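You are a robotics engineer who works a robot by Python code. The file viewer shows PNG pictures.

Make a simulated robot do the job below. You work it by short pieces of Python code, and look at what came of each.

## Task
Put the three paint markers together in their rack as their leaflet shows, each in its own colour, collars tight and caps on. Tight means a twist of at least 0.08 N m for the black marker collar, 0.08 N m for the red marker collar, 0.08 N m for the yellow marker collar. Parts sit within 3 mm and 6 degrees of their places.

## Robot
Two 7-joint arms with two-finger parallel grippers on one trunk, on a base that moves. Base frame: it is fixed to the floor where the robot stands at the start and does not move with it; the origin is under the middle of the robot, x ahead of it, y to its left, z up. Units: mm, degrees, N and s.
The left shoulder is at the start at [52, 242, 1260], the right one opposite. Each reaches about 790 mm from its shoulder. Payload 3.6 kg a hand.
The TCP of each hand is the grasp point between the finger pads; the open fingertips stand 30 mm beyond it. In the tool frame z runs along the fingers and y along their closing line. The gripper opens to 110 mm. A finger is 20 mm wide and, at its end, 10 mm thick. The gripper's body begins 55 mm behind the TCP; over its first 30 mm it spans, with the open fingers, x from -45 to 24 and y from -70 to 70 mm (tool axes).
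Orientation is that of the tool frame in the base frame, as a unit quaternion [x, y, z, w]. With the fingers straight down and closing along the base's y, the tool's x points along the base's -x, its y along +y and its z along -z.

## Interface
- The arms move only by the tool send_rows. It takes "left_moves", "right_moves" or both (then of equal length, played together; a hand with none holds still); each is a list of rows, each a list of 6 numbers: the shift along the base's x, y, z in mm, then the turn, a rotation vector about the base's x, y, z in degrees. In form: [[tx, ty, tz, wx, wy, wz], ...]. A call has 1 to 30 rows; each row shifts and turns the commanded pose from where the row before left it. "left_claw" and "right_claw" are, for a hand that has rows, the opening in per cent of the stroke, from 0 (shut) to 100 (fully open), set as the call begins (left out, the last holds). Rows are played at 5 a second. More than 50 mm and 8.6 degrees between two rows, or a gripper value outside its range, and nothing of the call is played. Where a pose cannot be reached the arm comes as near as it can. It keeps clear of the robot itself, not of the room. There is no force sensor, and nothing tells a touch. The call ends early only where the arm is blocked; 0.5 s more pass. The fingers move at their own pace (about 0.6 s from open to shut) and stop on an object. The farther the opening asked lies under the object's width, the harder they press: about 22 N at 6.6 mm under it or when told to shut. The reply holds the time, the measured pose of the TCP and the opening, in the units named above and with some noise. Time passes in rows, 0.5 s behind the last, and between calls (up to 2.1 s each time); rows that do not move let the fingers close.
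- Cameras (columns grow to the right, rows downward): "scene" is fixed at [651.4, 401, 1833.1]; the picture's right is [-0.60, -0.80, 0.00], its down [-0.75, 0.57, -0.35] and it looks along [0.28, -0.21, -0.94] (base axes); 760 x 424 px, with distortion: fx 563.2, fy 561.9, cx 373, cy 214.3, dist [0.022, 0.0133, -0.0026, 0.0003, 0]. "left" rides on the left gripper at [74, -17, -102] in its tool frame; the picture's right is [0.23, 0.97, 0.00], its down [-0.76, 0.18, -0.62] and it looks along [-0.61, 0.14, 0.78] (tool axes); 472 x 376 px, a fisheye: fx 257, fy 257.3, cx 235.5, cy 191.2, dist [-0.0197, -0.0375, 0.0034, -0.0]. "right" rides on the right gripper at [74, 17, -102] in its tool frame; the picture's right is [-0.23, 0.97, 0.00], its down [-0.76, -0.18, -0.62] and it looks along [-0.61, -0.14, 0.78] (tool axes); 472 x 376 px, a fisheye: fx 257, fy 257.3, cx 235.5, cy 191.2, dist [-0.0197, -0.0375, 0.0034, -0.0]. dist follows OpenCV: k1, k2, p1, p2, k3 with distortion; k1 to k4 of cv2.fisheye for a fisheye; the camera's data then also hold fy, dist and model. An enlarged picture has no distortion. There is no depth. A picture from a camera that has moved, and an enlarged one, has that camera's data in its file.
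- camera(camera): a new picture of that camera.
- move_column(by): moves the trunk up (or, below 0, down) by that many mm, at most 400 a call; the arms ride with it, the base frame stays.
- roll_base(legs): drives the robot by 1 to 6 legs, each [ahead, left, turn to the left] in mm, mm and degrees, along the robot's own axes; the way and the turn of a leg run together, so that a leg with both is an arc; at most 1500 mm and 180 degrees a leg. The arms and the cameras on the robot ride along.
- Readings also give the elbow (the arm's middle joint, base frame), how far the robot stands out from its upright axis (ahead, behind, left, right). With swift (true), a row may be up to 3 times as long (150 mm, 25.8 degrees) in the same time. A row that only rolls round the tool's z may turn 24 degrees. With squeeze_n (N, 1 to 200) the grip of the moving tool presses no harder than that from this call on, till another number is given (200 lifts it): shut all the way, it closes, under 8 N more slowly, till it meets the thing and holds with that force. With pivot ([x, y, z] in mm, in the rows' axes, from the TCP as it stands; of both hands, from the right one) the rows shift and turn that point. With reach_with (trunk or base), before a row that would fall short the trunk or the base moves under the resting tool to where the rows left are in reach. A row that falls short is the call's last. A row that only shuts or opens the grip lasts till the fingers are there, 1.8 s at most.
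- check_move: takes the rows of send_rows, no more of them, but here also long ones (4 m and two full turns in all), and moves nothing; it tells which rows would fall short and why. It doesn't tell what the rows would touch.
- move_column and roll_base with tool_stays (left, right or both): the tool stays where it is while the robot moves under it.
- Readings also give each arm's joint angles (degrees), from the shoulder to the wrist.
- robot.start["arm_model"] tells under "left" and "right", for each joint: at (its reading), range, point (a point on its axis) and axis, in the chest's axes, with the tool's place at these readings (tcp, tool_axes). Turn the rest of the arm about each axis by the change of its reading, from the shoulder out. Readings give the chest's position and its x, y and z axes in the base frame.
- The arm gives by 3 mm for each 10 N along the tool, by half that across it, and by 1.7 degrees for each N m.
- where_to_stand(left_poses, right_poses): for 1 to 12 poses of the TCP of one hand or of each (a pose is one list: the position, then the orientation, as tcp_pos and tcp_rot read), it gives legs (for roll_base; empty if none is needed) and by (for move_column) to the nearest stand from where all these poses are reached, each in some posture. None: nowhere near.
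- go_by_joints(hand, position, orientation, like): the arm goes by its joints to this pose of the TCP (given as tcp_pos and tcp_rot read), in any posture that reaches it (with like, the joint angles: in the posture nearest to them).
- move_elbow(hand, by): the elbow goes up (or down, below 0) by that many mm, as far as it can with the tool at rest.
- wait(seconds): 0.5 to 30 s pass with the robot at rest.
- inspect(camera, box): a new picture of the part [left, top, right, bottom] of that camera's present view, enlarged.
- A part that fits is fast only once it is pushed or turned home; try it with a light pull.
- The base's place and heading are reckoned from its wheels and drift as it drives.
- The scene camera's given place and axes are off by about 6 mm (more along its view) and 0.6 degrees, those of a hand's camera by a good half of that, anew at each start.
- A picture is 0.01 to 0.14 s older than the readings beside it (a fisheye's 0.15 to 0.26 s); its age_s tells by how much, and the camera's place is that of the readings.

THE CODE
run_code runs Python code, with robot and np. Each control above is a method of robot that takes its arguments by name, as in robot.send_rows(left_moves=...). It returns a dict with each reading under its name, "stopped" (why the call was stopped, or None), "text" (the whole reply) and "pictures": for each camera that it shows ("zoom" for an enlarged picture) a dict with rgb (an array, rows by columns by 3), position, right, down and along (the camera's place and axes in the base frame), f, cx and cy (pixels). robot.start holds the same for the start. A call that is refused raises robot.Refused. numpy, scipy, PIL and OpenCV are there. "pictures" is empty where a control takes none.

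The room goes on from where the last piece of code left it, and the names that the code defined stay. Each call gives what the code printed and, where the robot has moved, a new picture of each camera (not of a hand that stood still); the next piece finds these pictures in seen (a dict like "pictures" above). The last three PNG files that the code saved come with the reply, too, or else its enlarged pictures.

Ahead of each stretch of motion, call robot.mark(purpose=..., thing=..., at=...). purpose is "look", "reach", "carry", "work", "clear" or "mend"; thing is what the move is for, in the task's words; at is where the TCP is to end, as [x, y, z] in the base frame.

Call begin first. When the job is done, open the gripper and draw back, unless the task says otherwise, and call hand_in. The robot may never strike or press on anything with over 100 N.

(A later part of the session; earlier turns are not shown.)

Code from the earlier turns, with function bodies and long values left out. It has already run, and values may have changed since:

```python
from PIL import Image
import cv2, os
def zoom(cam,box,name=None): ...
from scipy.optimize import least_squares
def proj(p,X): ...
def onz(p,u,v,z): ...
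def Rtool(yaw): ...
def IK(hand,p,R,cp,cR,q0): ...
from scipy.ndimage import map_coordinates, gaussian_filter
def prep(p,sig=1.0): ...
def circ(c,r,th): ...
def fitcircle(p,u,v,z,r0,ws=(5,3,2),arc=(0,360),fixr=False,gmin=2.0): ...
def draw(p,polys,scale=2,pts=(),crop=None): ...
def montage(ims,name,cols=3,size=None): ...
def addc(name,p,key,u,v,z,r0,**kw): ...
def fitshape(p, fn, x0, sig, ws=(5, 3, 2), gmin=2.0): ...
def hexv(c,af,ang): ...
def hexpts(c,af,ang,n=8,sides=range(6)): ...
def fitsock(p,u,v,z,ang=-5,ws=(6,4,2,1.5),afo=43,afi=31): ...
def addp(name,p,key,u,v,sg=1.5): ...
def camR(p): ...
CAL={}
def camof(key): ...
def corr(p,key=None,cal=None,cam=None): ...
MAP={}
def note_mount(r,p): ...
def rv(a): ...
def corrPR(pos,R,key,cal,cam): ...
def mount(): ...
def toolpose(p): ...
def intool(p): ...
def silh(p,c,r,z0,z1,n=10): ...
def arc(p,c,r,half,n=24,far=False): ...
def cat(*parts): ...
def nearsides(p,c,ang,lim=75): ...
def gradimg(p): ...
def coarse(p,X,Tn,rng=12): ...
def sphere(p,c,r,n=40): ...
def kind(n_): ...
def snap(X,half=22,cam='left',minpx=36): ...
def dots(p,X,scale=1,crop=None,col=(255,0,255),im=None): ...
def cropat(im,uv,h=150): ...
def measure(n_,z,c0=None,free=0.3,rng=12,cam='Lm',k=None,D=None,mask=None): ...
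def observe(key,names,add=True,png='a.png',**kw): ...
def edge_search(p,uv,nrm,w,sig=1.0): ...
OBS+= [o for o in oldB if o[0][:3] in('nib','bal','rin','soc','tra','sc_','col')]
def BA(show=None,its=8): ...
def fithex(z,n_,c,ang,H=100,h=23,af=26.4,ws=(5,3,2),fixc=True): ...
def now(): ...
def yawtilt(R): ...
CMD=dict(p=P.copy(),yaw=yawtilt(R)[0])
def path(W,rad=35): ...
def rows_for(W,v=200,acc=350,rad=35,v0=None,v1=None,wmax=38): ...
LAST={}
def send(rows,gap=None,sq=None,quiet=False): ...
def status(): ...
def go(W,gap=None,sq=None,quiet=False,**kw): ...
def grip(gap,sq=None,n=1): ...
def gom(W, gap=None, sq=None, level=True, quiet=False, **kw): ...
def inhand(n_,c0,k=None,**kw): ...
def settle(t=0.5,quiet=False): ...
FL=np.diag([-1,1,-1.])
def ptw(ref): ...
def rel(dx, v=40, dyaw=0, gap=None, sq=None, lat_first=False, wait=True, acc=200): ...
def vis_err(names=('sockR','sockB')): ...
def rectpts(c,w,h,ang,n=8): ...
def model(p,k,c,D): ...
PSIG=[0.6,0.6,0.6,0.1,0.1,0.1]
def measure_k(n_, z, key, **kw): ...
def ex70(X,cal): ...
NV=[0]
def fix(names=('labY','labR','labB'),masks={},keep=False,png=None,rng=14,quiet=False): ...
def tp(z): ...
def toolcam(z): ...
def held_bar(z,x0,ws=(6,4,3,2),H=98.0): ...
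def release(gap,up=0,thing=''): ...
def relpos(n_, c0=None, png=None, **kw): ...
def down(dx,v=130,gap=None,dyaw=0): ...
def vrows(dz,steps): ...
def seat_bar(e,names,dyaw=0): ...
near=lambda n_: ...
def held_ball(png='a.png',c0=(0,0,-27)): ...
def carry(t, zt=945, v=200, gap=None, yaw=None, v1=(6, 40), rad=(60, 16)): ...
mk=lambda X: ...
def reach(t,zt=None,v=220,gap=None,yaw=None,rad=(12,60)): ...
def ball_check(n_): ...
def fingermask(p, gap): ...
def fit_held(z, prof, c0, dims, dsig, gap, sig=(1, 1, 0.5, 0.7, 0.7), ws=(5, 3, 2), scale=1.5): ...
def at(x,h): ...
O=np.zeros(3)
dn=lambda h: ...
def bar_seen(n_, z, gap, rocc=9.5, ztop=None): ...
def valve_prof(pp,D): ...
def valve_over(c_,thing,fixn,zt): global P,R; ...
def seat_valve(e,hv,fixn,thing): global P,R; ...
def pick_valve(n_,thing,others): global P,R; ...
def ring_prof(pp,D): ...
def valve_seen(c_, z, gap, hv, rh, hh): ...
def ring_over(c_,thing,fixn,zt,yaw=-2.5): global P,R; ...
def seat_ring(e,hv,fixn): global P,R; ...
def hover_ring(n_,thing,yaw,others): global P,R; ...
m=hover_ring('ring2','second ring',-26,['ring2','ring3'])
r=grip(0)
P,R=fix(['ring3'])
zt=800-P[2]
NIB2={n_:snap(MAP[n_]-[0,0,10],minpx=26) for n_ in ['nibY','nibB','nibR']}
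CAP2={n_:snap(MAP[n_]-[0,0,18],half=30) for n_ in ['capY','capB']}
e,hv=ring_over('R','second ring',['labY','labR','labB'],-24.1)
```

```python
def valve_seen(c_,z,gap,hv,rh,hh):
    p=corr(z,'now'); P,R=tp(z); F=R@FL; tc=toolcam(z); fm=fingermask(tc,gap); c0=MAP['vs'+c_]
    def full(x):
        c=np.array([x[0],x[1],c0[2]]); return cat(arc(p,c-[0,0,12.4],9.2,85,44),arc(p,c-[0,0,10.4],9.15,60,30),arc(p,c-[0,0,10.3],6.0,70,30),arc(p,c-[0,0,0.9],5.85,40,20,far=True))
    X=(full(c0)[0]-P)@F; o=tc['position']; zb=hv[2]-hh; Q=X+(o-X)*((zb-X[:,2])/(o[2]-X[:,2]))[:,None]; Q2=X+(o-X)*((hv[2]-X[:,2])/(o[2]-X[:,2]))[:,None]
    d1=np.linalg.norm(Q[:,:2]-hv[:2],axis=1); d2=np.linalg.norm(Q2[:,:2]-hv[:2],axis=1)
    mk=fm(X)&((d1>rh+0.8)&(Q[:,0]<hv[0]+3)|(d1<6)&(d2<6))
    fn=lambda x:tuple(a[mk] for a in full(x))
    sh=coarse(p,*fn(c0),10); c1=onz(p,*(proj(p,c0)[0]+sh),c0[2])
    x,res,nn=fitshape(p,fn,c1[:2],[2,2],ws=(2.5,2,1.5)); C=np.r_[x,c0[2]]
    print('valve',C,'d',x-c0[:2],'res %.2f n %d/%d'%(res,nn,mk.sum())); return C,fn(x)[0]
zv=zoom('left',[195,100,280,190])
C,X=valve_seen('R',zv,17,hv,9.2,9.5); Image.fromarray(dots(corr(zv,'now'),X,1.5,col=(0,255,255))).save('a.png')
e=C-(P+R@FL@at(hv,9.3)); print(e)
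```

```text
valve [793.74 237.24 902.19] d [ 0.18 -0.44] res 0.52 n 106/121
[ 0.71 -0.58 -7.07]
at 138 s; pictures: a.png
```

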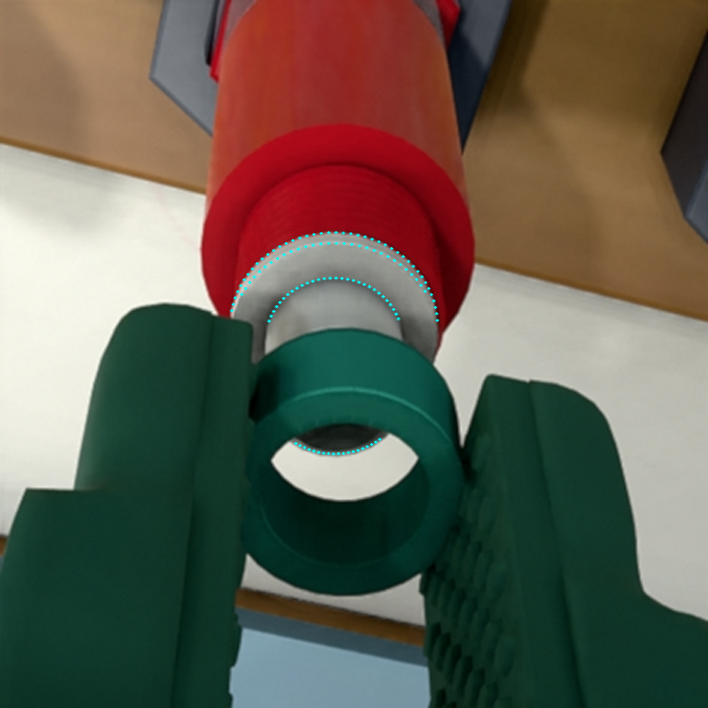

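```python
seat_ring(e,hv,['labY','labR','labB'])
release(28,1.0,'second ring')
m=hover_ring('ring3','third ring',-2.5,['ring3'])
down(np.array([m['C'][0],m['C'][1],824.3])-P,v=80)
r=grip(0); assert 15.5<r['left_finger_gap']<19
zt=800-(0.7*(CMD['p'][2]+1.1)+0.3*now()[0][2]); print(zt)
e,hv=ring_over('Y','third ring',['labY','labR','labB'],zt)
```

```text
fix [ 0.02 -0.33 -0.39 -0.05  0.   -0.01] maxres 0.3 P [794.13 236.37 924.57] P-cmd [-0.33 -0.74  2.73] yaw/tilt -2.64 [ 0.17 -0.17]
rest -0.5810200311296967
fix [ 0.54  1.35  0.37  0.07 -0.05  0.03] maxres 0.1 P [932.44 135.66 844.4 ] P-cmd [-0.18 -0.12  1.4 ] yaw/tilt -2.69 [ 0.22 -0.21]
[932.62 135.77 799.98] [-0.01 -0.01  0.  ] [9.27 6.4 ] 0.34197044452477554
t 144.9 P [931.48 134.12 824.38] P-cmd [-1.32 -1.78  1.48] yaw -2.77 (-0.27) tilt [ 0.22 -0.02] gap 17.5 j7 89.4 read-P [ 1.82  1.58 -0.18]
-24.114370420114028
fix [ 0.29  0.91 -0.03  0.09 -0.03 -0.02] maxres 0.4 P [786.96 167.27 942.44] P-cmd [-0.63 -0.62  1.94] yaw/tilt -2.64 [ 0.15 -0.03]
held [  0.26   0.18 -24.09  -0.18  -1.15   9.94] res 0.35 n 116/119
valve [787.34 167.68 902.16] d [-0.04 -0.22] res 0.30 n 106/119
e [-0.08  0.19 -6.9 ]
at 148 s; pictures: scene, left, c.png, b.png, a.png
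```

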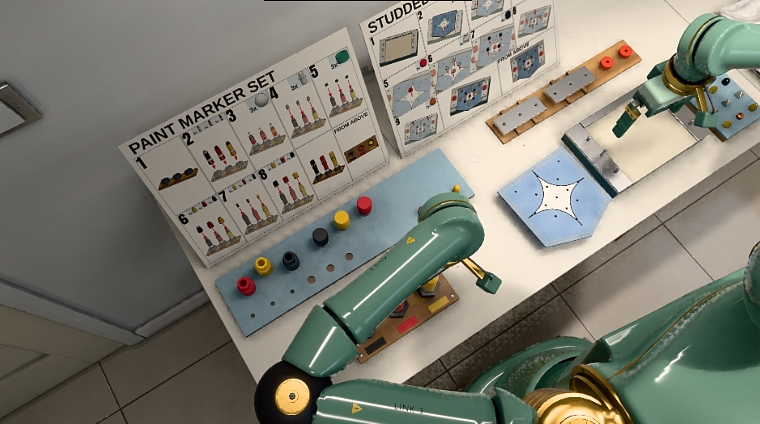

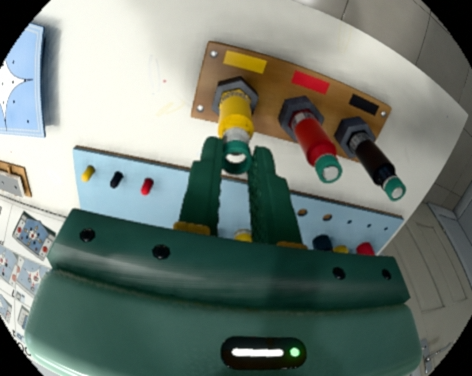

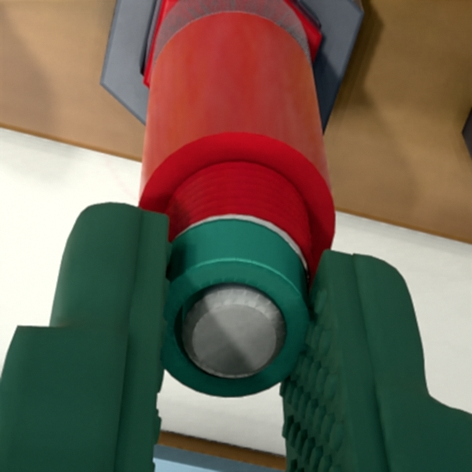

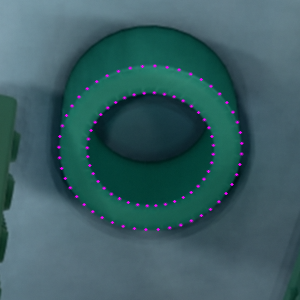

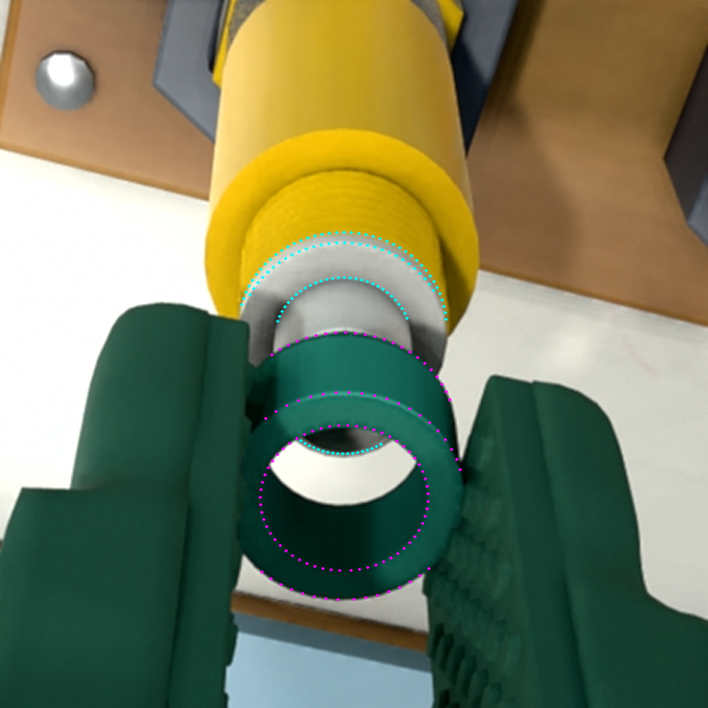

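```python
seat_ring(e,hv,['labY','labR','labB'])
print(LAST['r']['text'])
cp=np.array(LAST['r']['chest position']); cR=np.array(LAST['r']['chest axes']).T; q0=np.array(LAST['r']['left_joint angles'])
for c_ in 'YRB':
    b=MAP['bars'+c_]; print(c_,np.round(IK('left',np.array([b[0],b[1],925]),Rtool(-2.5),cp,cR,q0)[0]))
```

```text
fix [ 0.45  0.69  0.32  0.08 -0.06 -0.01] maxres 0.7 P [787.19 167.29 924.86] P-cmd [-0.31 -0.79  2.81] yaw/tilt -2.65 [ 0.3  -0.13]
rest -0.3337950787176851
time: 150.3
left_tcp_pos: [788.1, 168.1, 925.2]
left_tcp_rot: [0.023, 1.0, 0.003, -0.002]
left_finger_gap: 17.5
left_joint angles: [105.9, 62.7, -98.4, 135.1, 120.7, -103.5, 114.5]
left_elbow: [731.8, 451.1, 1138.6]
right_tcp_pos: [771.4, -324.8, 940.8]
right_tcp_rot: [0.109, 0.994, 0.0, 0.0]
right_finger_gap: 109.8
right_joint angles: [102.1, 54.2, -90.4, 114.6, 125.6, -109.6, 95.7]
right_elbow: [553.6, -517.1, 1132.9]
trunk travel left (down, up): [-246.0, 517.0]
robot x, y, heading: [367.1, 14.2, -12.6]
stands out: [520.0, 296.0, 569.0, 542.0]
chest position: [440.4, -3.2, 1133.4]
chest axes: [[0.9564, -0.2135, -0.1994], [0.2179, 0.976, 0.0001], [0.1946, -0.0435, 0.9799]]
Y [ 106.   63.  -98.  135.  121. -103.  115.]
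R [ 106.   77.  -98.  135.  121. -105.  101.]
B [ 106.   90.  -98.  132.  121. -106.   86.]
at 150 s; pictures: scene, left, c.png
```

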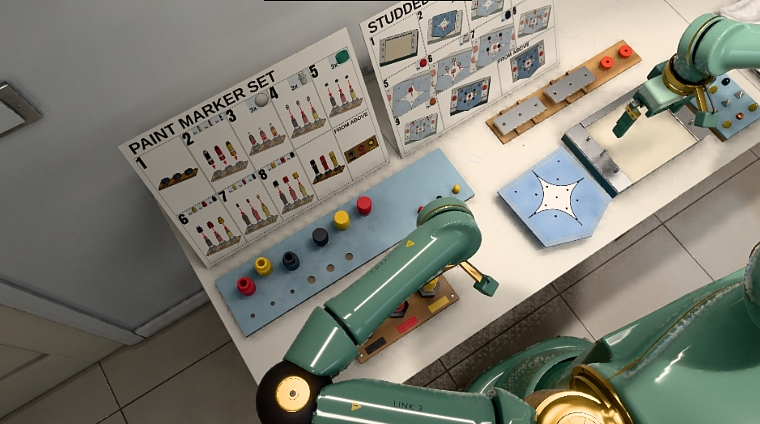

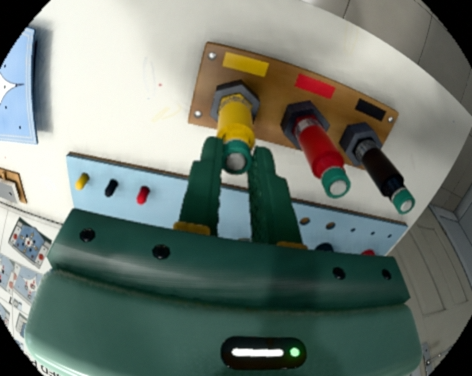

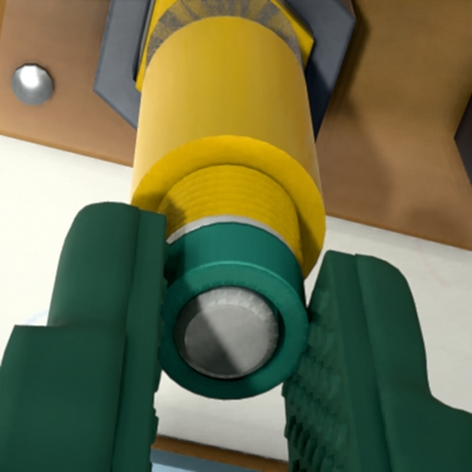

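```python
def visible(X,gap,margin=12):
    P,R,p=now(); c=corr(p,None); d_=np.array(X)-c['position']
    if d_@c['along']<0.55*np.linalg.norm(d_): return False
    u,v=proj(c,X)[0]
    if not(margin<u<472-margin and v>margin): return False
    if 40<u<420 and v>208+(u-70)*0.14-margin-6: return False
    Xt=FL@R.T@(np.array(X)-P); ring=Xt+np.array([[0,0,0],[0,14,0],[0,-14,0],[9,0,0],[-9,0,0]])
    return bool(fingermask(toolcam(p),gap)(ring).all())
def fix(names=('labY','labR','labB'),masks={},keep=False,png=None,rng=14,quiet=False):
    ob=[];ims=[]; gap=LAST['r']['left_finger_gap']
    for n_ in names:
        if not visible(MAP[n_],gap): continue
        z=snap(MAP[n_],half=26 if kind(n_) in('lab','sock') else 22); m=measure(n_,z,free=0.1,rng=rng,mask=masks.get(n_)); ims.append(m['im'])
        if m['res']<0.5 and m['n']>0.7*m['N']: ob.append((n_,z,m['uv']))
        else: print('  skip',n_,round(m['res'],2),m['n'])
    z=now()[2]
    def f(x):
        cal=dict(CAL,now=x); r_=[x/np.array(PSIG),[0]]
        for n_,z,uv in ob:
            s_=np.sqrt(1+(((uv-[z['cx'],z['cy']])/z['f'])**2).sum()); r_.append((proj(corr(z,'now',cal),MAP[n_])[0]-uv)/(0.6*s_))
        return np.concatenate(r_)
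    so=least_squares(f,np.zeros(6),loss='soft_l1',f_scale=2); CAL['now']=so.x
    if keep:
        NV[0]+=1
        for n_,zz_,uv in ob: OBS.append([n_,{a:b for a,b in zz_.items() if a!='rgb'},'K%d'%NV[0],*uv,0.7])
    if png and ims: montage(ims,png,cols=min(6,len(ims)))
    P,R=tp(z)
    if not quiet: print('fix',[o[0] for o in ob],so.x,'maxres %.1f'%np.abs(so.fun[6:]).max(),'P',P,'P-cmd',P-CMD['p'],'yaw/tilt %.2f'%yawtilt(R)[0],yawtilt(R)[1])
    return P,R
release(28,1.0,'third ring')
b=MAP['colB']; robot.mark(purpose='reach',thing='black marker collar',at=[b[0],b[1],830])
reach([b[0],b[1],876],zt=CMD['p'][2]+26,yaw=70,gap=42)
P,R=fix(['colB','colY','colR','capB','capY','capR'],png='b.png',keep=True)
zc=zoom('left',[170,70,300,200],'a.png')
zs=zoom('scene',[345,262,450,345],'c.png'); status()
```

```text
fix ['colB', 'colY', 'capB'] [ 1.   -0.11  1.72 -0.01 -0.05  0.06] maxres 1.0 P [980.82 340.46 877.81] P-cmd [-0.11 -1.51  1.81] yaw/tilt 69.72 [0.32 0.2 ]
t 155.0 P [979.81 340.57 876.09] P-cmd [-1.12 -1.39  0.09] yaw 69.66 (-0.34) tilt [0.33 0.25] gap 42.4 j7 128.9 read-P [0.09 0.83 1.21]
at 155 s; pictures: scene, left, b.png, a.png, c.png
```

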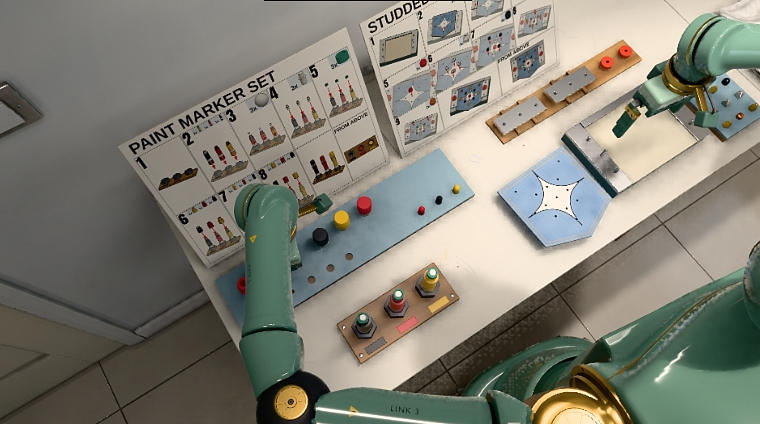

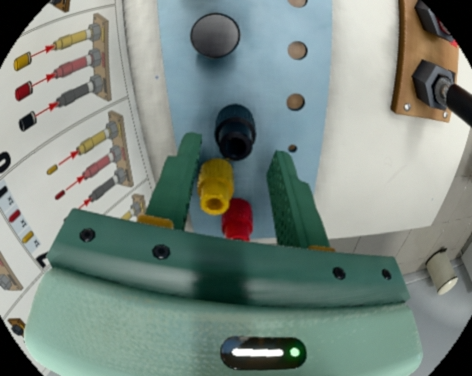

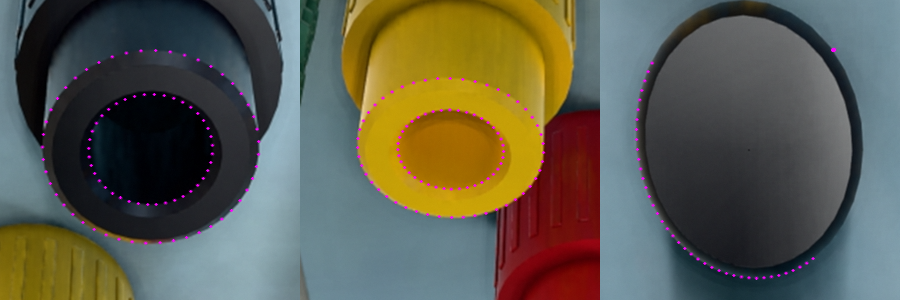

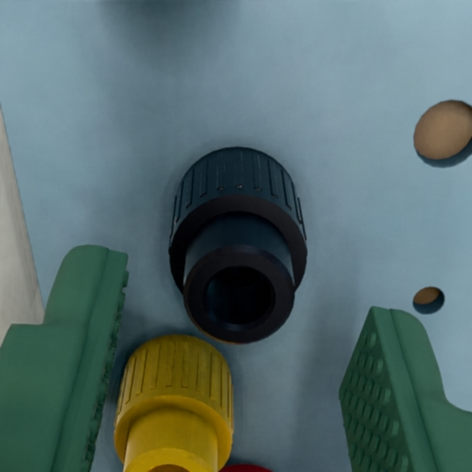

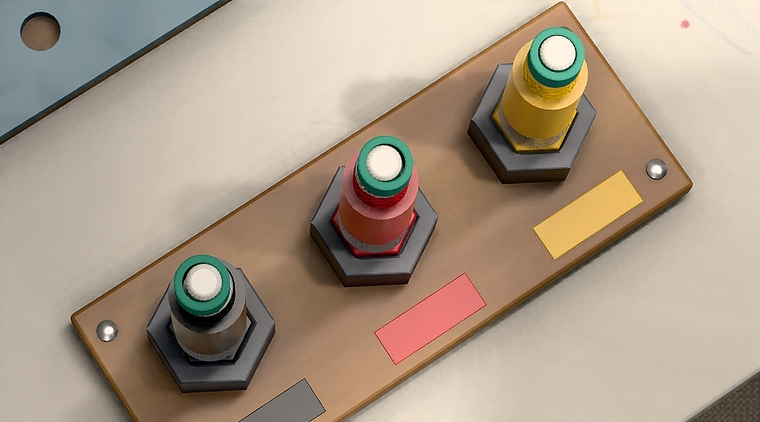

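```python
BA(show=['Lm','col','cap'])
P,R=fix(['colB','colY','capB'])
ims=[]
for n_ in ['colB','colY']:
    z=snap(MAP[n_]-[0,0,18],half=30); p=corr(z,'now'); c=MAP[n_]
    def fn(x): return cat(arc(p,c-[0,0,x[1]],x[0],100,50),arc(p,c-[0,0,x[2]],x[0],60,30),arc(p,c-[0,0,x[1]],10.9,60,24))
    x,res,nn=fitshape(p,fn,[15,14,43],[1,2,2],ws=(6,4,2)); print(n_,x,res,nn); ims.append(dots(p,fn(x)[0],1.3))
montage(ims,'a.png',cols=2)
```

```text
rms 0.36 its 2
Lm [-1.46 -1.71 -1.07  0.21  0.35 -0.08] [0.2  0.31 0.52 0.1  0.06 0.06]
capB [983.48 270.69 827.89] [0.34 0.3  0.59]
capR [984.84 165.57 827.91] [0.36 0.27 0.6 ]
capY [986.75 218.06 827.9 ] [0.36 0.29 0.59]
colB [980.59 341.86 834.01] [0.35 0.33 0.62]
colR [990.16 434.68 834.02] [0.49 0.45 0.63]
colY [1002.37  388.3   834.  ] [0.4  0.4  0.62]
  skip capB 0.54 62
fix ['colB', 'colY'] [ 0.61  0.16  0.85  0.08 -0.06 -0.  ] maxres 0.5 P [980.53 340.87 877.06] P-cmd [-0.4  -1.09  1.06] yaw/tilt 69.66 [0.41 0.19]
colB [14.34 15.29 42.54] 0.15313092408271428 103
colY [14.41 15.2  42.52] 0.3096487984617252 93
at 155 s; pictures: a.png
```

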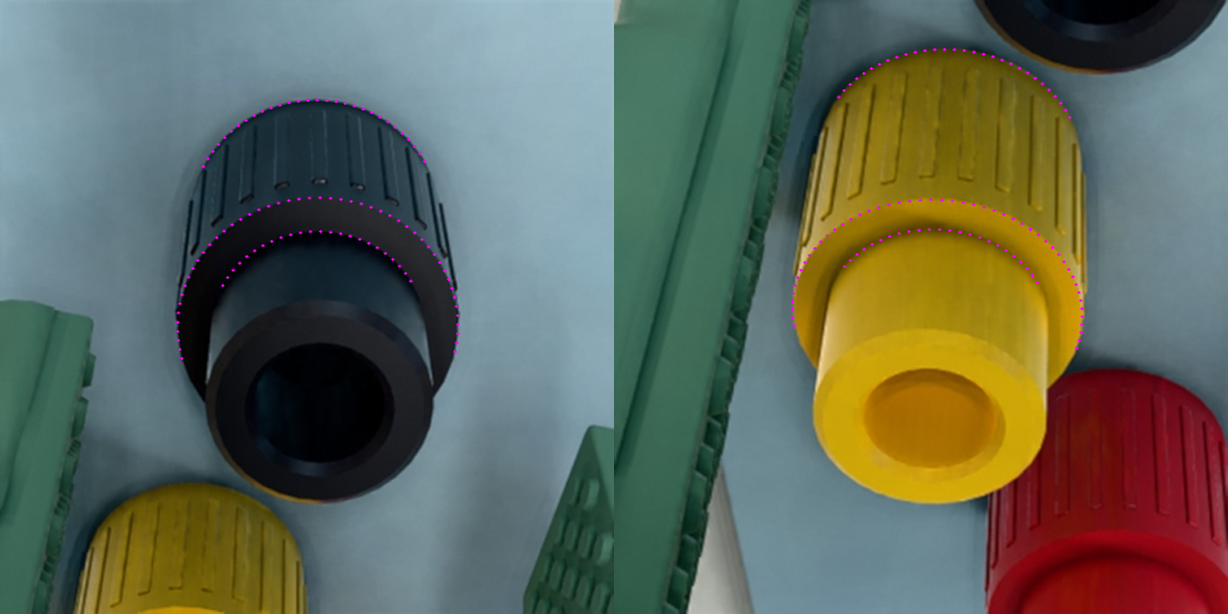

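```python
def col_prof(pp,D):
    return cat(arc(pp,O,6.2,176,40),arc(pp,O,10.9,176,56),arc(pp,dn(15.25),14.35,80,44),arc(pp,dn(15.25),10.9,55,20),arc(pp,dn(D[0]),14.35,65,40))
def neck_seen(c_,z,gap,hv,rh,hh):
    # barrel axis from its shoulder and body edges that the held part leaves free
    p=corr(z,'now'); P,R=tp(z); F=R@FL; tc=toolcam(z); fm=fingermask(tc,gap); c0=MAP['bars'+c_]
    def full(x):
        c=np.array([x[0],x[1],c0[2]]); return cat(arc(p,c-[0,0,14],13.0,100,70),silh(p,c,13.0,c[2]-17,c[2]-55,14))
    X=(full(c0)[0]-P)@F; o=tc['position']; zb=hv[2]-hh; Q=X+(o-X)*((zb-X[:,2])/(o[2]-X[:,2]))[:,None]
    mk=fm(X)&(np.linalg.norm(Q[:,:2]-hv[:2],axis=1)>rh+0.8)&(Q[:,0]<hv[0]+3)
    fn=lambda x:tuple(a[mk] for a in full(x))
    sh=coarse(p,*fn(c0),12); c1=onz(p,*(proj(p,c0)[0]+sh),c0[2])
    x,res,nn=fitshape(p,fn,c1[:2],[2,2],ws=(2.5,2,1.5)); C=np.r_[x,c0[2]]
    print('barrel',C,'d',x-c0[:2],'res %.2f n %d/%d'%(res,nn,mk.sum())); return C,fn(x)[0]
def col_over(c_,thing,zt):
    global P,R
    b=MAP['bars'+c_]; robot.mark(purpose='carry',thing=thing,at=[b[0],b[1],918])
    carry([b[0]+0.2,b[1]+0.3,945],zt=972,rad=(60,20))
    P,R=fix(['labY','labR','labB'])
    zv=zoom('left',[180,85,295,215])
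    hv,im=fit_held(zv,col_prof,[0,0.1,zt],[42.6],[.3],28,sig=(1,1,.4,1,1))
    C,X=neck_seen(c_,zv,28,hv,14.8,42.6); Image.fromarray(dots(corr(zv,'now'),X,1.5,col=(0,255,255),im=im)).save('a.png')
    e=C-(P+R@FL@at(hv,42.8)); print('e',e); return e,hv
down(np.array([MAP['colB'][0],MAP['colB'][1],830.5])-P,v=110)
r=grip(0,sq=12); assert 26<r['left_finger_gap']<31
settle(quiet=True); P,R=fix(['colY','capB']); zt=834.0-(0.5*P[2]+0.5*(CMD['p'][2]+1.1)); print(zt)
e,hv=col_over('B','black marker collar',zt); status()
```

```text
t 157.3 P [981.66 340.9  830.93] P-cmd [ 0.68 -2.05  1.48] yaw 69.98 (-0.02) tilt [0.03 0.1 ] gap 27.9 j7 125.0 read-P [-0.46  1.6   0.27]
fix ['capB'] [-0.34  0.74  0.01  0.03  0.02  0.  ] maxres 0.1 P [981.42 341.71 831.09] P-cmd [ 0.43 -1.24  1.64] yaw/tilt 69.98 [0.07 0.1 ]
3.1848638660044344
fix ['labR', 'labB'] [ 0.24 -0.1   0.12 -0.01 -0.03 -0.01] maxres 0.2 P [797.87 306.22 946.76] P-cmd [-0.8  -1.45  1.76] yaw/tilt 69.98 [ 0.1  -0.05]
held [-0.45 -0.3   3.14  0.23  0.47 42.61] res 0.19 n 177/189
barrel [798.28 307.32 890.03] d [-0.19 -0.05] res 0.27 n 94/95
e [  0.52   1.82 -17.07]
t 161.3 P [797.56 306.34 946.65] P-cmd [-1.1  -1.34  1.65] yaw 69.99 (-0.01) tilt [ 0.11 -0.02] gap 27.8 j7 161.5 read-P [-0.96 -0.44 -0.45]
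at 161 s; pictures: scene, left, a.png
```

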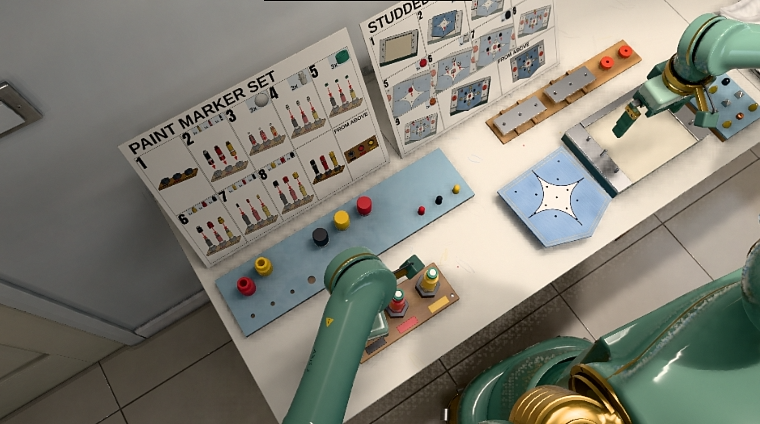

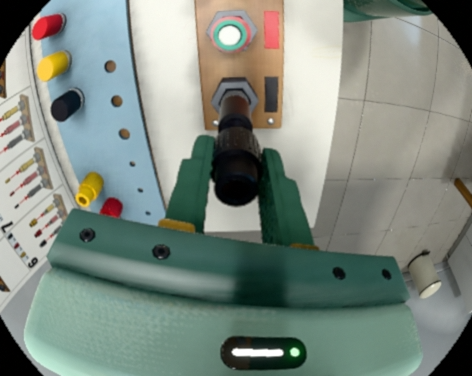

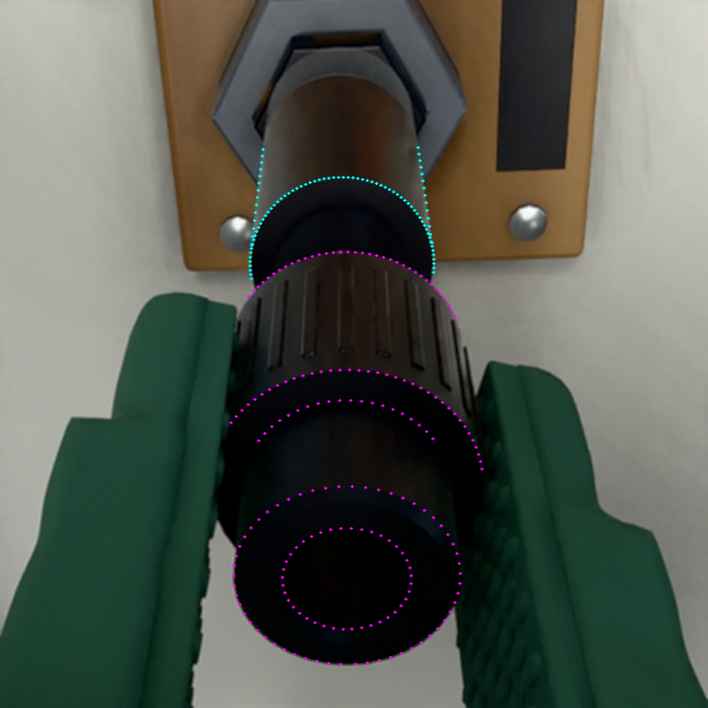

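```python
robot.mark(purpose='carry',thing='black marker collar',at=[798.4,308,918])
z0=P[2]-CMD['p'][2]
send([[float(e[0]),float(e[1]),-1.0,0,0,0]]+vrows(e[2]+1.0-5,[2,3,4,4,4,3,2]),quiet=True); settle(quiet=True)
P,R=fix(['labY','labR','labB']); print('give',P[2]-CMD['p'][2]-z0,'collar foot',P+R@FL@at(hv,42.8))
zv=zoom('left',[180,85,295,215])
hv2,im=fit_held(zv,col_prof,hv[:5],[42.6],[.1],28,sig=(1,1,.4,1,1))
C,X=neck_seen('B',zv,28,hv2,14.8,42.6); Image.fromarray(dots(corr(zv,'now'),X,1.5,col=(0,255,255),im=im)).save('a.png')
print(robot.check_move(left_moves=[[0,0,-0.2,0,0,-20]]*16)['text'])
```

```text
fix ['labR', 'labB'] [-0.37  0.77  0.49  0.11  0.05  0.04] maxres 0.5 P [798.52 308.76 924.7 ] P-cmd [-0.67 -0.74  1.77] yaw/tilt 70.08 [0.24 0.07]
give 0.009310364779366864 collar foot [798.33 308.14 885.03]
held [-0.43 -0.3   3.13  0.21  0.51 42.6 ] res 0.16 n 178/189
barrel [798.37 307.8  890.03] d [-0.1   0.42] res 0.24 n 69/69
every row is in reach
at 164 s; pictures: scene, left, a.png
```

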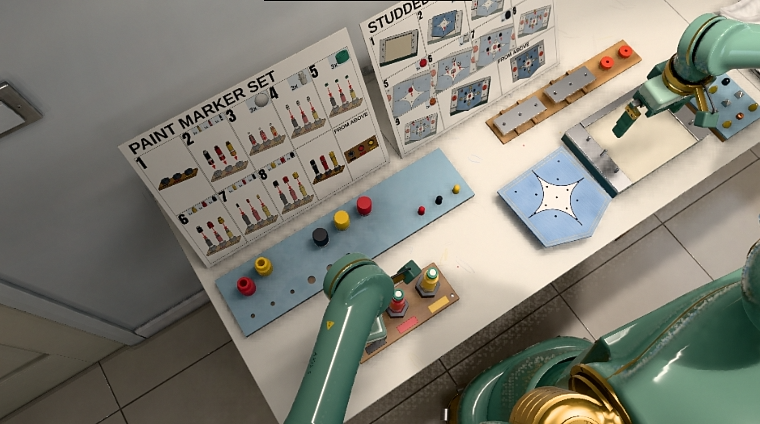

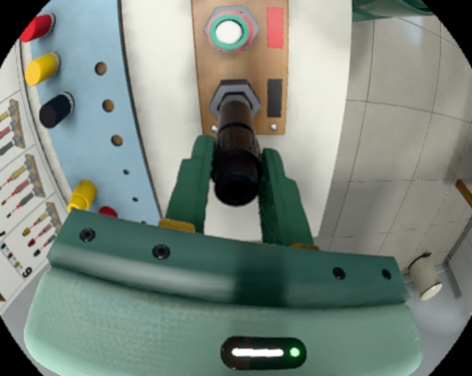

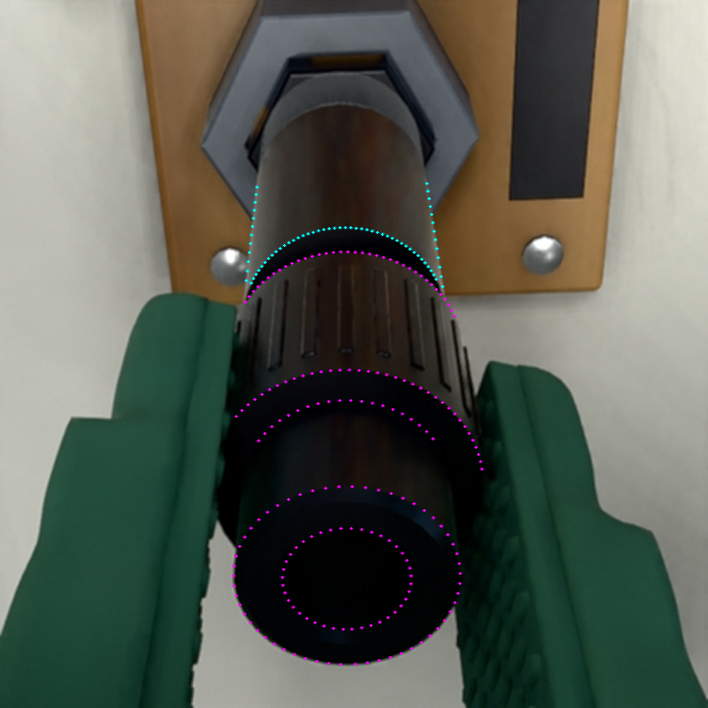

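```python
send([[0,-0.3,-2,0,0,0],[0,0,-2,0,0,0],[0,0,-1.5,0,0,0],[0,0,-1,0,0,0]],quiet=True); settle(quiet=True)
P,R=fix(['labY','labR','labB']); print('give',P[2]-CMD['p'][2]-z0,'collar foot',P+R@FL@at(hv,42.8))
zv=zoom('left',[180,85,295,215])
hv2,im=fit_held(zv,col_prof,hv[:5],[42.6],[.1],28,sig=(1,1,.4,1,1)); Image.fromarray(im).save('a.png')
```

```text
fix ['labR', 'labB'] [ 0.02 -0.32  0.3  -0.02  0.    0.01] maxres 0.4 P [798.33 308.19 921.98] P-cmd [-0.87 -1.01  5.55] yaw/tilt 70.01 [ 0.04 -0.23]
give 3.793839111056286 collar foot [798.34 307.42 882.32]
held [-0.34 -0.2   3.08  0.1   0.73 42.59] res 0.19 n 176/189
at 166 s; pictures: scene, a.png
```

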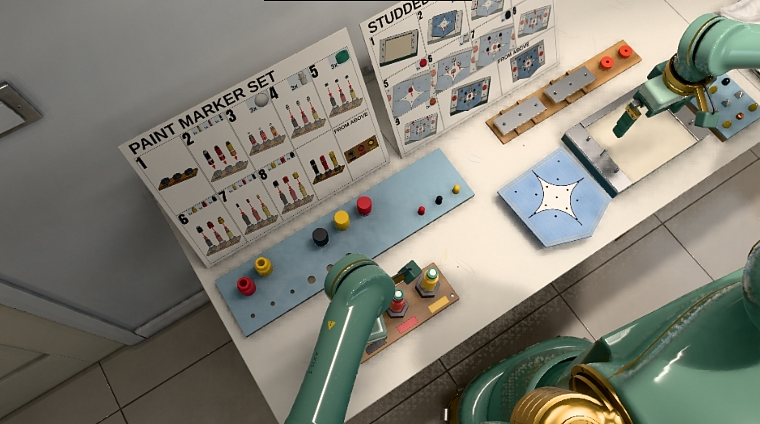

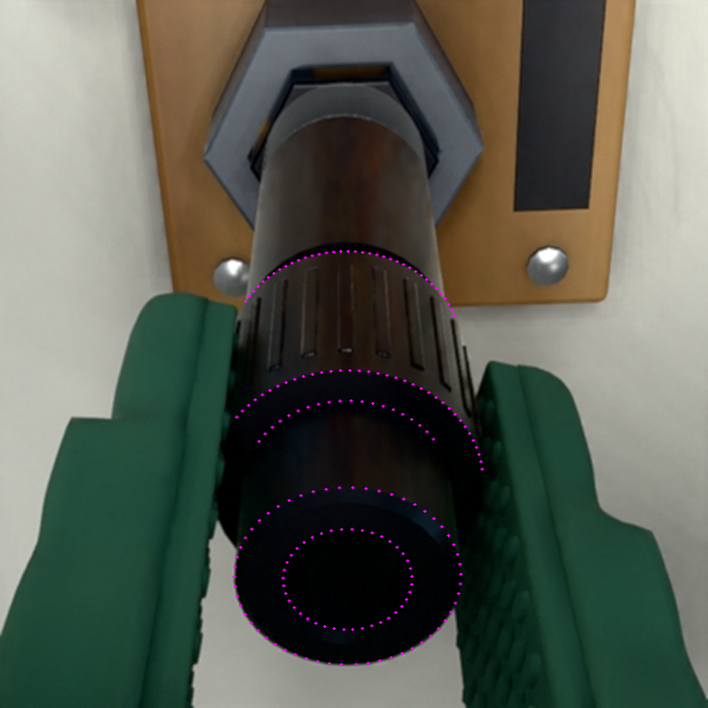

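```python
robot.mark(purpose='work',thing='black marker collar',at=[798.4,308,916])
ALL=['labY','labR','labB']
def turn(deg,dz,step=20,dxy=(0,0)):
    n=int(np.ceil(abs(deg)/step))+1; w=np.ones(n); w[0]=w[-1]=0.5; w/=w.sum()
    send([[float(dxy[0]*a),float(dxy[1]*a),float(dz*a),0,0,float(deg*a)] for a in w],quiet=True)
send([[0,0,1.4,0,0,-4]],quiet=True)
turn(-156,-0.8); settle()
P,R=fix(ALL); print('give',P[2]-CMD['p'][2]-z0,'collar foot',P+R@FL@at(hv,42.8))
zv=zoom('left',[180,85,295,215])
hv2,im=fit_held(zv,col_prof,hv[:5],[42.6],[.1],28,sig=(1,1,.4,1,1)); Image.fromarray(im).save('a.png')
```

```text
t 169.2 P [799.68 308.11 921.23] P-cmd [ 0.49 -1.08  4.2 ] yaw -89.95 (0.05) tilt [-0.23 -0.12] gap 27.8 j7 -2.1 read-P [-1.78 -0.41 -0.03]
  skip labY 0.08 24
fix ['labR', 'labB'] [-0.6  -0.13  0.03 -0.01  0.06 -0.07] maxres 0.4 P [798.88 307.94 921.25] P-cmd [-0.31 -1.25  4.22] yaw/tilt -90.01 [-0.24 -0.05]
give 2.46583166268681 collar foot [798.78 308.57 881.59]
held [-0.52 -0.05  3.18 -0.35  0.17 42.53] res 0.26 n 162/189
at 169 s; pictures: scene, left, a.png
```

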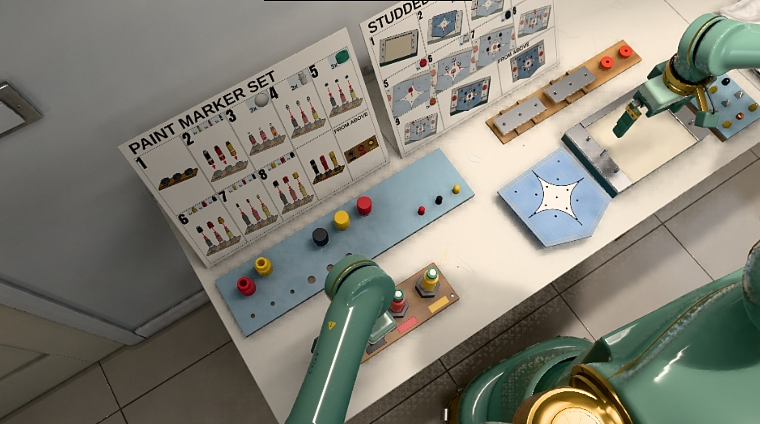

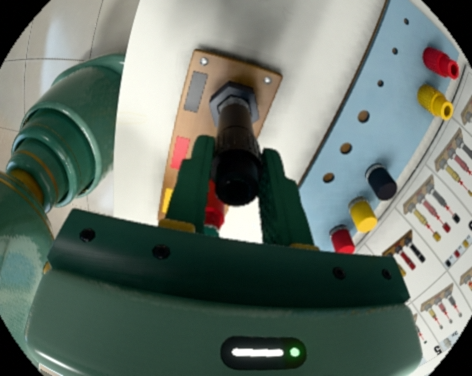

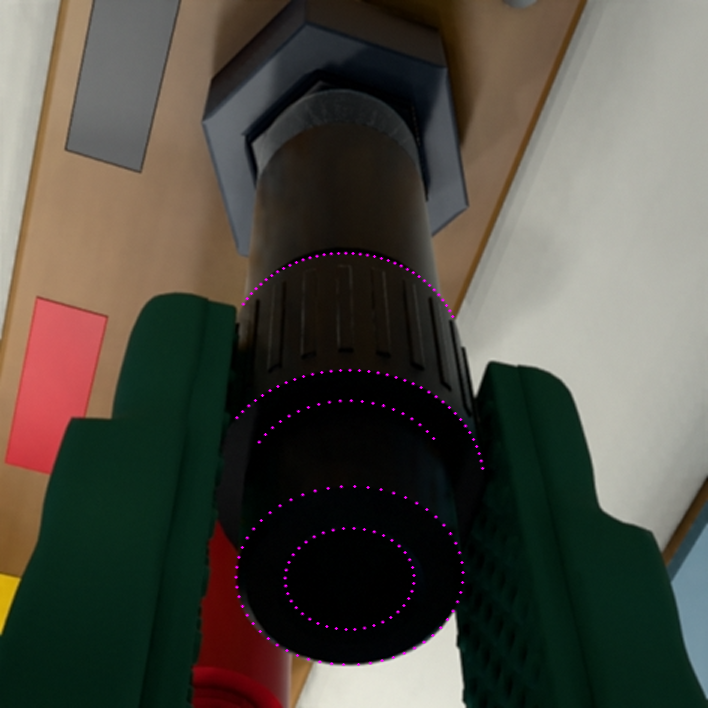

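```python
def col_state(hv,png='a.png'):
    global P,R
    P,R=fix(ALL); zv=zoom('left',[180,85,295,215])
    hv2,im=fit_held(zv,col_prof,hv[:5],[42.6],[.1],28,sig=(1,1,.4,1,1))
    if png: Image.fromarray(im).save(png)
    print('give %.2f'%(P[2]-CMD['p'][2]-z0),'foot',P+R@FL@at(hv2,42.8),'j7',LAST['r']['left_joint angles'][6]); return hv2,zv
turn(-162,-0.5); settle(quiet=True)
hv2,zv=col_state(hv)
```

```text
skip labR 0.21 28
fix ['labY', 'labB'] [ 0.42  0.17  1.12  0.02 -0.01 -0.  ] maxres 0.5 P [798.68 307.87 919.53] P-cmd [-0.52 -1.33  3.  ] yaw/tilt 108.13 [-0.33  0.11]
held [-0.68 -0.16  3.41  0.11 -0.12 42.57] res 0.23 n 184/189
give 1.24 foot [798.86 307.11 880.14] j7 -164.6
at 172 s; pictures: scene, left, a.png
```

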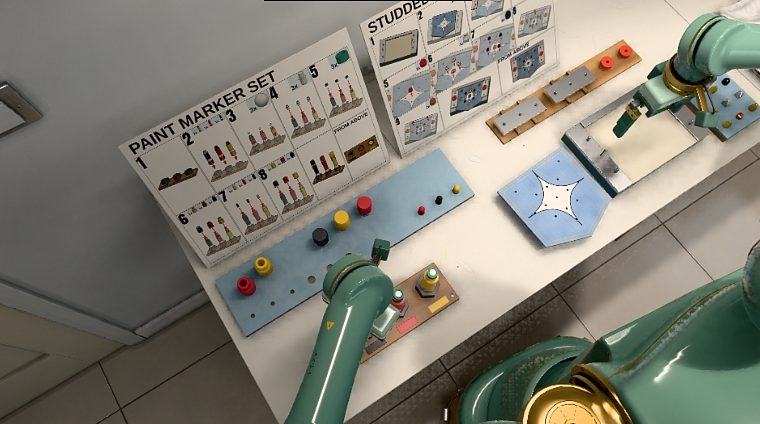

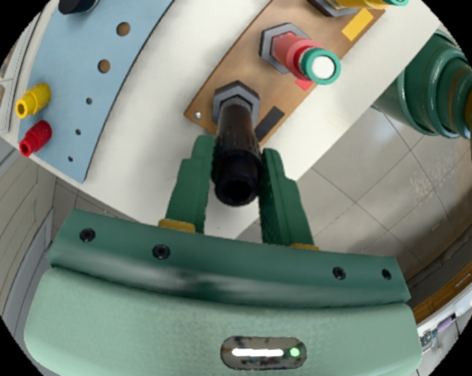

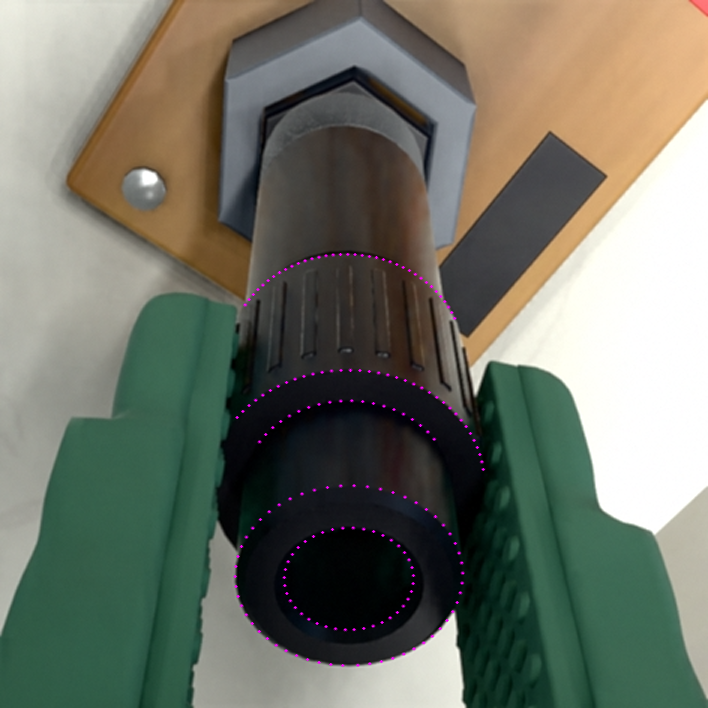

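```python
def trows(deg,dz,step=20):
    n=int(np.ceil(abs(deg)/step))+1; w=np.ones(n); w[0]=w[-1]=0.5; w/=w.sum()
    return [[0,0,float(dz*a),0,0,float(deg*a)] for a in w]
def rewind(deg,dz=0):
    send([[0.]*6],gap=39,quiet=True)
    send(trows(deg,dz,23.5),quiet=True)
    r=grip(0); assert 26<r['left_finger_gap']<31
rewind(324,0.8); settle(quiet=True)
hv2,zv=col_state(np.r_[hv2[:2],hv2[2]+0.5,0,0],png='b.png')
turn(-324,-3.0); settle(quiet=True)
hv3,zv=col_state(hv2)
```

```text
t 177.0 P [799.8  307.69 917.64] P-cmd [ 0.61 -1.51  0.31] yaw 72.08 (0.08) tilt [0.26 0.05] gap 27.9 j7 160.4 read-P [-2.    2.41  1.46]
fix ['labR', 'labB'] [-0.93  0.46  0.8   0.08  0.1  -0.  ] maxres 0.5 P [798.69 308.43 918.49] P-cmd [-0.5  -0.77  1.15] yaw/tilt 72.09 [0.3  0.14]
held [-1.33 -0.09  4.55 -0.13  0.46 42.57] res 0.22 n 170/188
give -0.60 foot [798.26 306.98 880.23] j7 160.3
  skip labR 0.28 26
fix ['labY', 'labB'] [ 1.37  0.12 -0.68  0.02 -0.16 -0.  ] maxres 0.4 P [798.82 308.02 917.29] P-cmd [-0.37 -1.18  2.96] yaw/tilt 107.71 [-0.1  -0.02]
held [-1.65 -0.33  4.71  0.4  -0.13 42.58] res 0.21 n 185/189
give 1.20 foot [799.34 306.48 879.21] j7 -165.2
at 182 s; pictures: scene, left, b.png, a.png
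```

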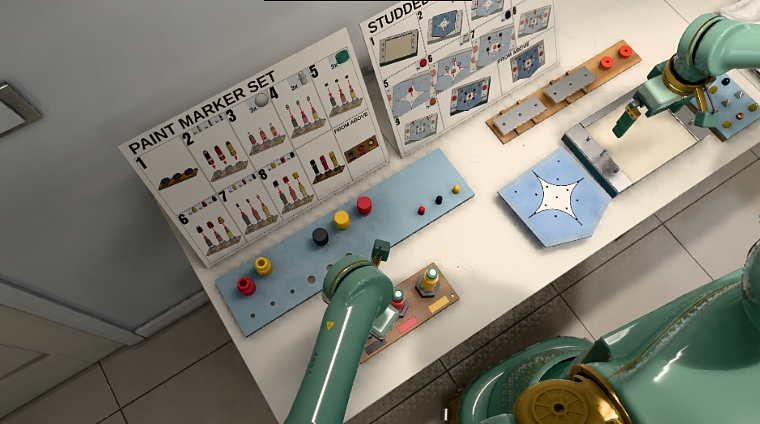

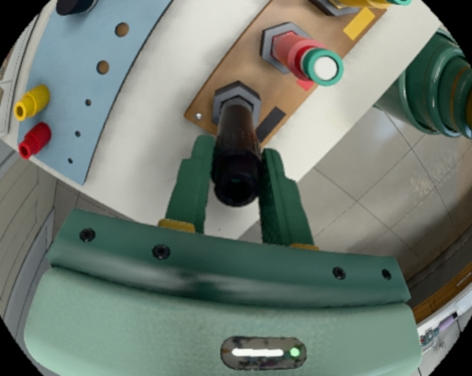

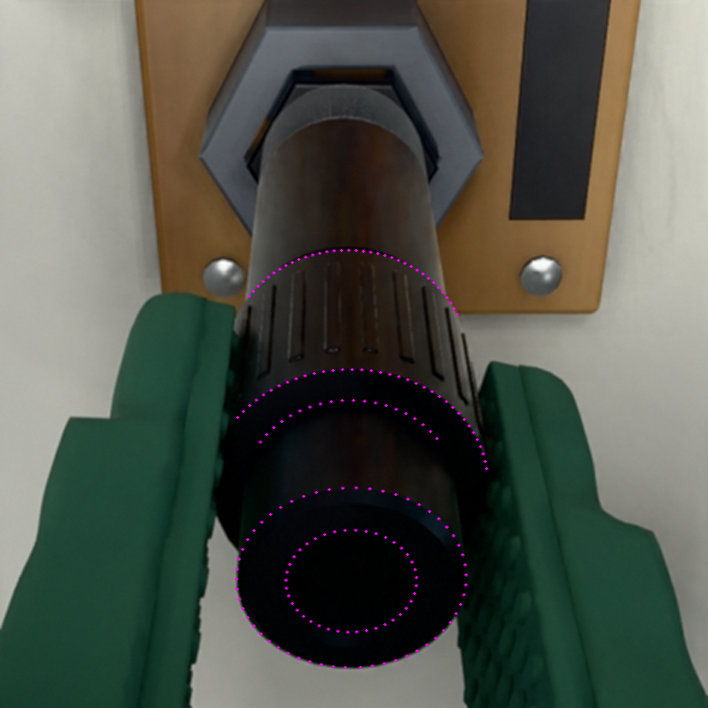

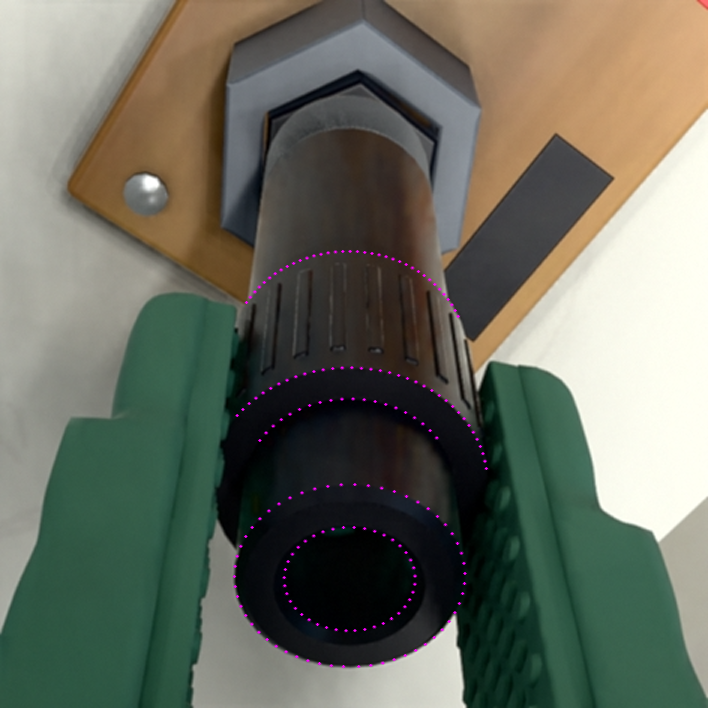

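```python
def ribs(z,hv):
    p=toolcam(z); th=np.radians(np.linspace(180-50,180+30,321)); im=prep(z,0.7).mean(-1); pr=0
    for h in np.linspace(22,34,13):
        uv=proj(p,circ(at(hv,h),14.5,th)); pr=pr+map_coordinates(im,[uv[:,1],uv[:,0]],order=1)/13
    return pr-gaussian_filter(pr,20)
def ribshift(a,b):
    sh=np.arange(-30,31); c=[np.dot(a[35:-35],np.roll(b,-s_)[35:-35]) for s_ in sh]; return sh[np.argmax(c)]*0.25, max(c)/np.sqrt(np.dot(a[35:-35],a[35:-35])*np.dot(b[35:-35],b[35:-35]))
r0=ribs(zv,hv3); zv_0=zv; y0=yawtilt(R)[0]
send([[0,0,0,0,0,-2.5],[0,0,0,0,0,-2.5]],quiet=True); settle(quiet=True)
hv4,zv=col_state(hv3,png=None)
print('hand turned',yawtilt(R)[0]-y0,'ribs in hand',ribshift(r0,ribs(zv,hv4)))
montage([cv2.resize(z['rgb'][20:300,130:340],None,fx=2.5,fy=2.5,interpolation=cv2.INTER_CUBIC) for z in (zv_0,zv)],'a.png',cols=2)
```

```text
skip labR 0.25 23
fix ['labB'] [ 0.19 -0.47 -0.2  -0.06 -0.03  0.01] maxres 0.1 P [799.02 308.15 916.67] P-cmd [-0.17 -1.05  2.34] yaw/tilt 102.66 [-0.01  0.14]
held [-1.59 -0.32  4.76  0.36  0.03 42.58] res 0.24 n 181/189
give 0.58 foot [799.33 306.58 878.63] j7 -169.6
hand turned -5.053155500841186 ribs in hand (np.float64(-0.25), np.float32(1.0002942))
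at 183 s; pictures: scene, left, a.png
```

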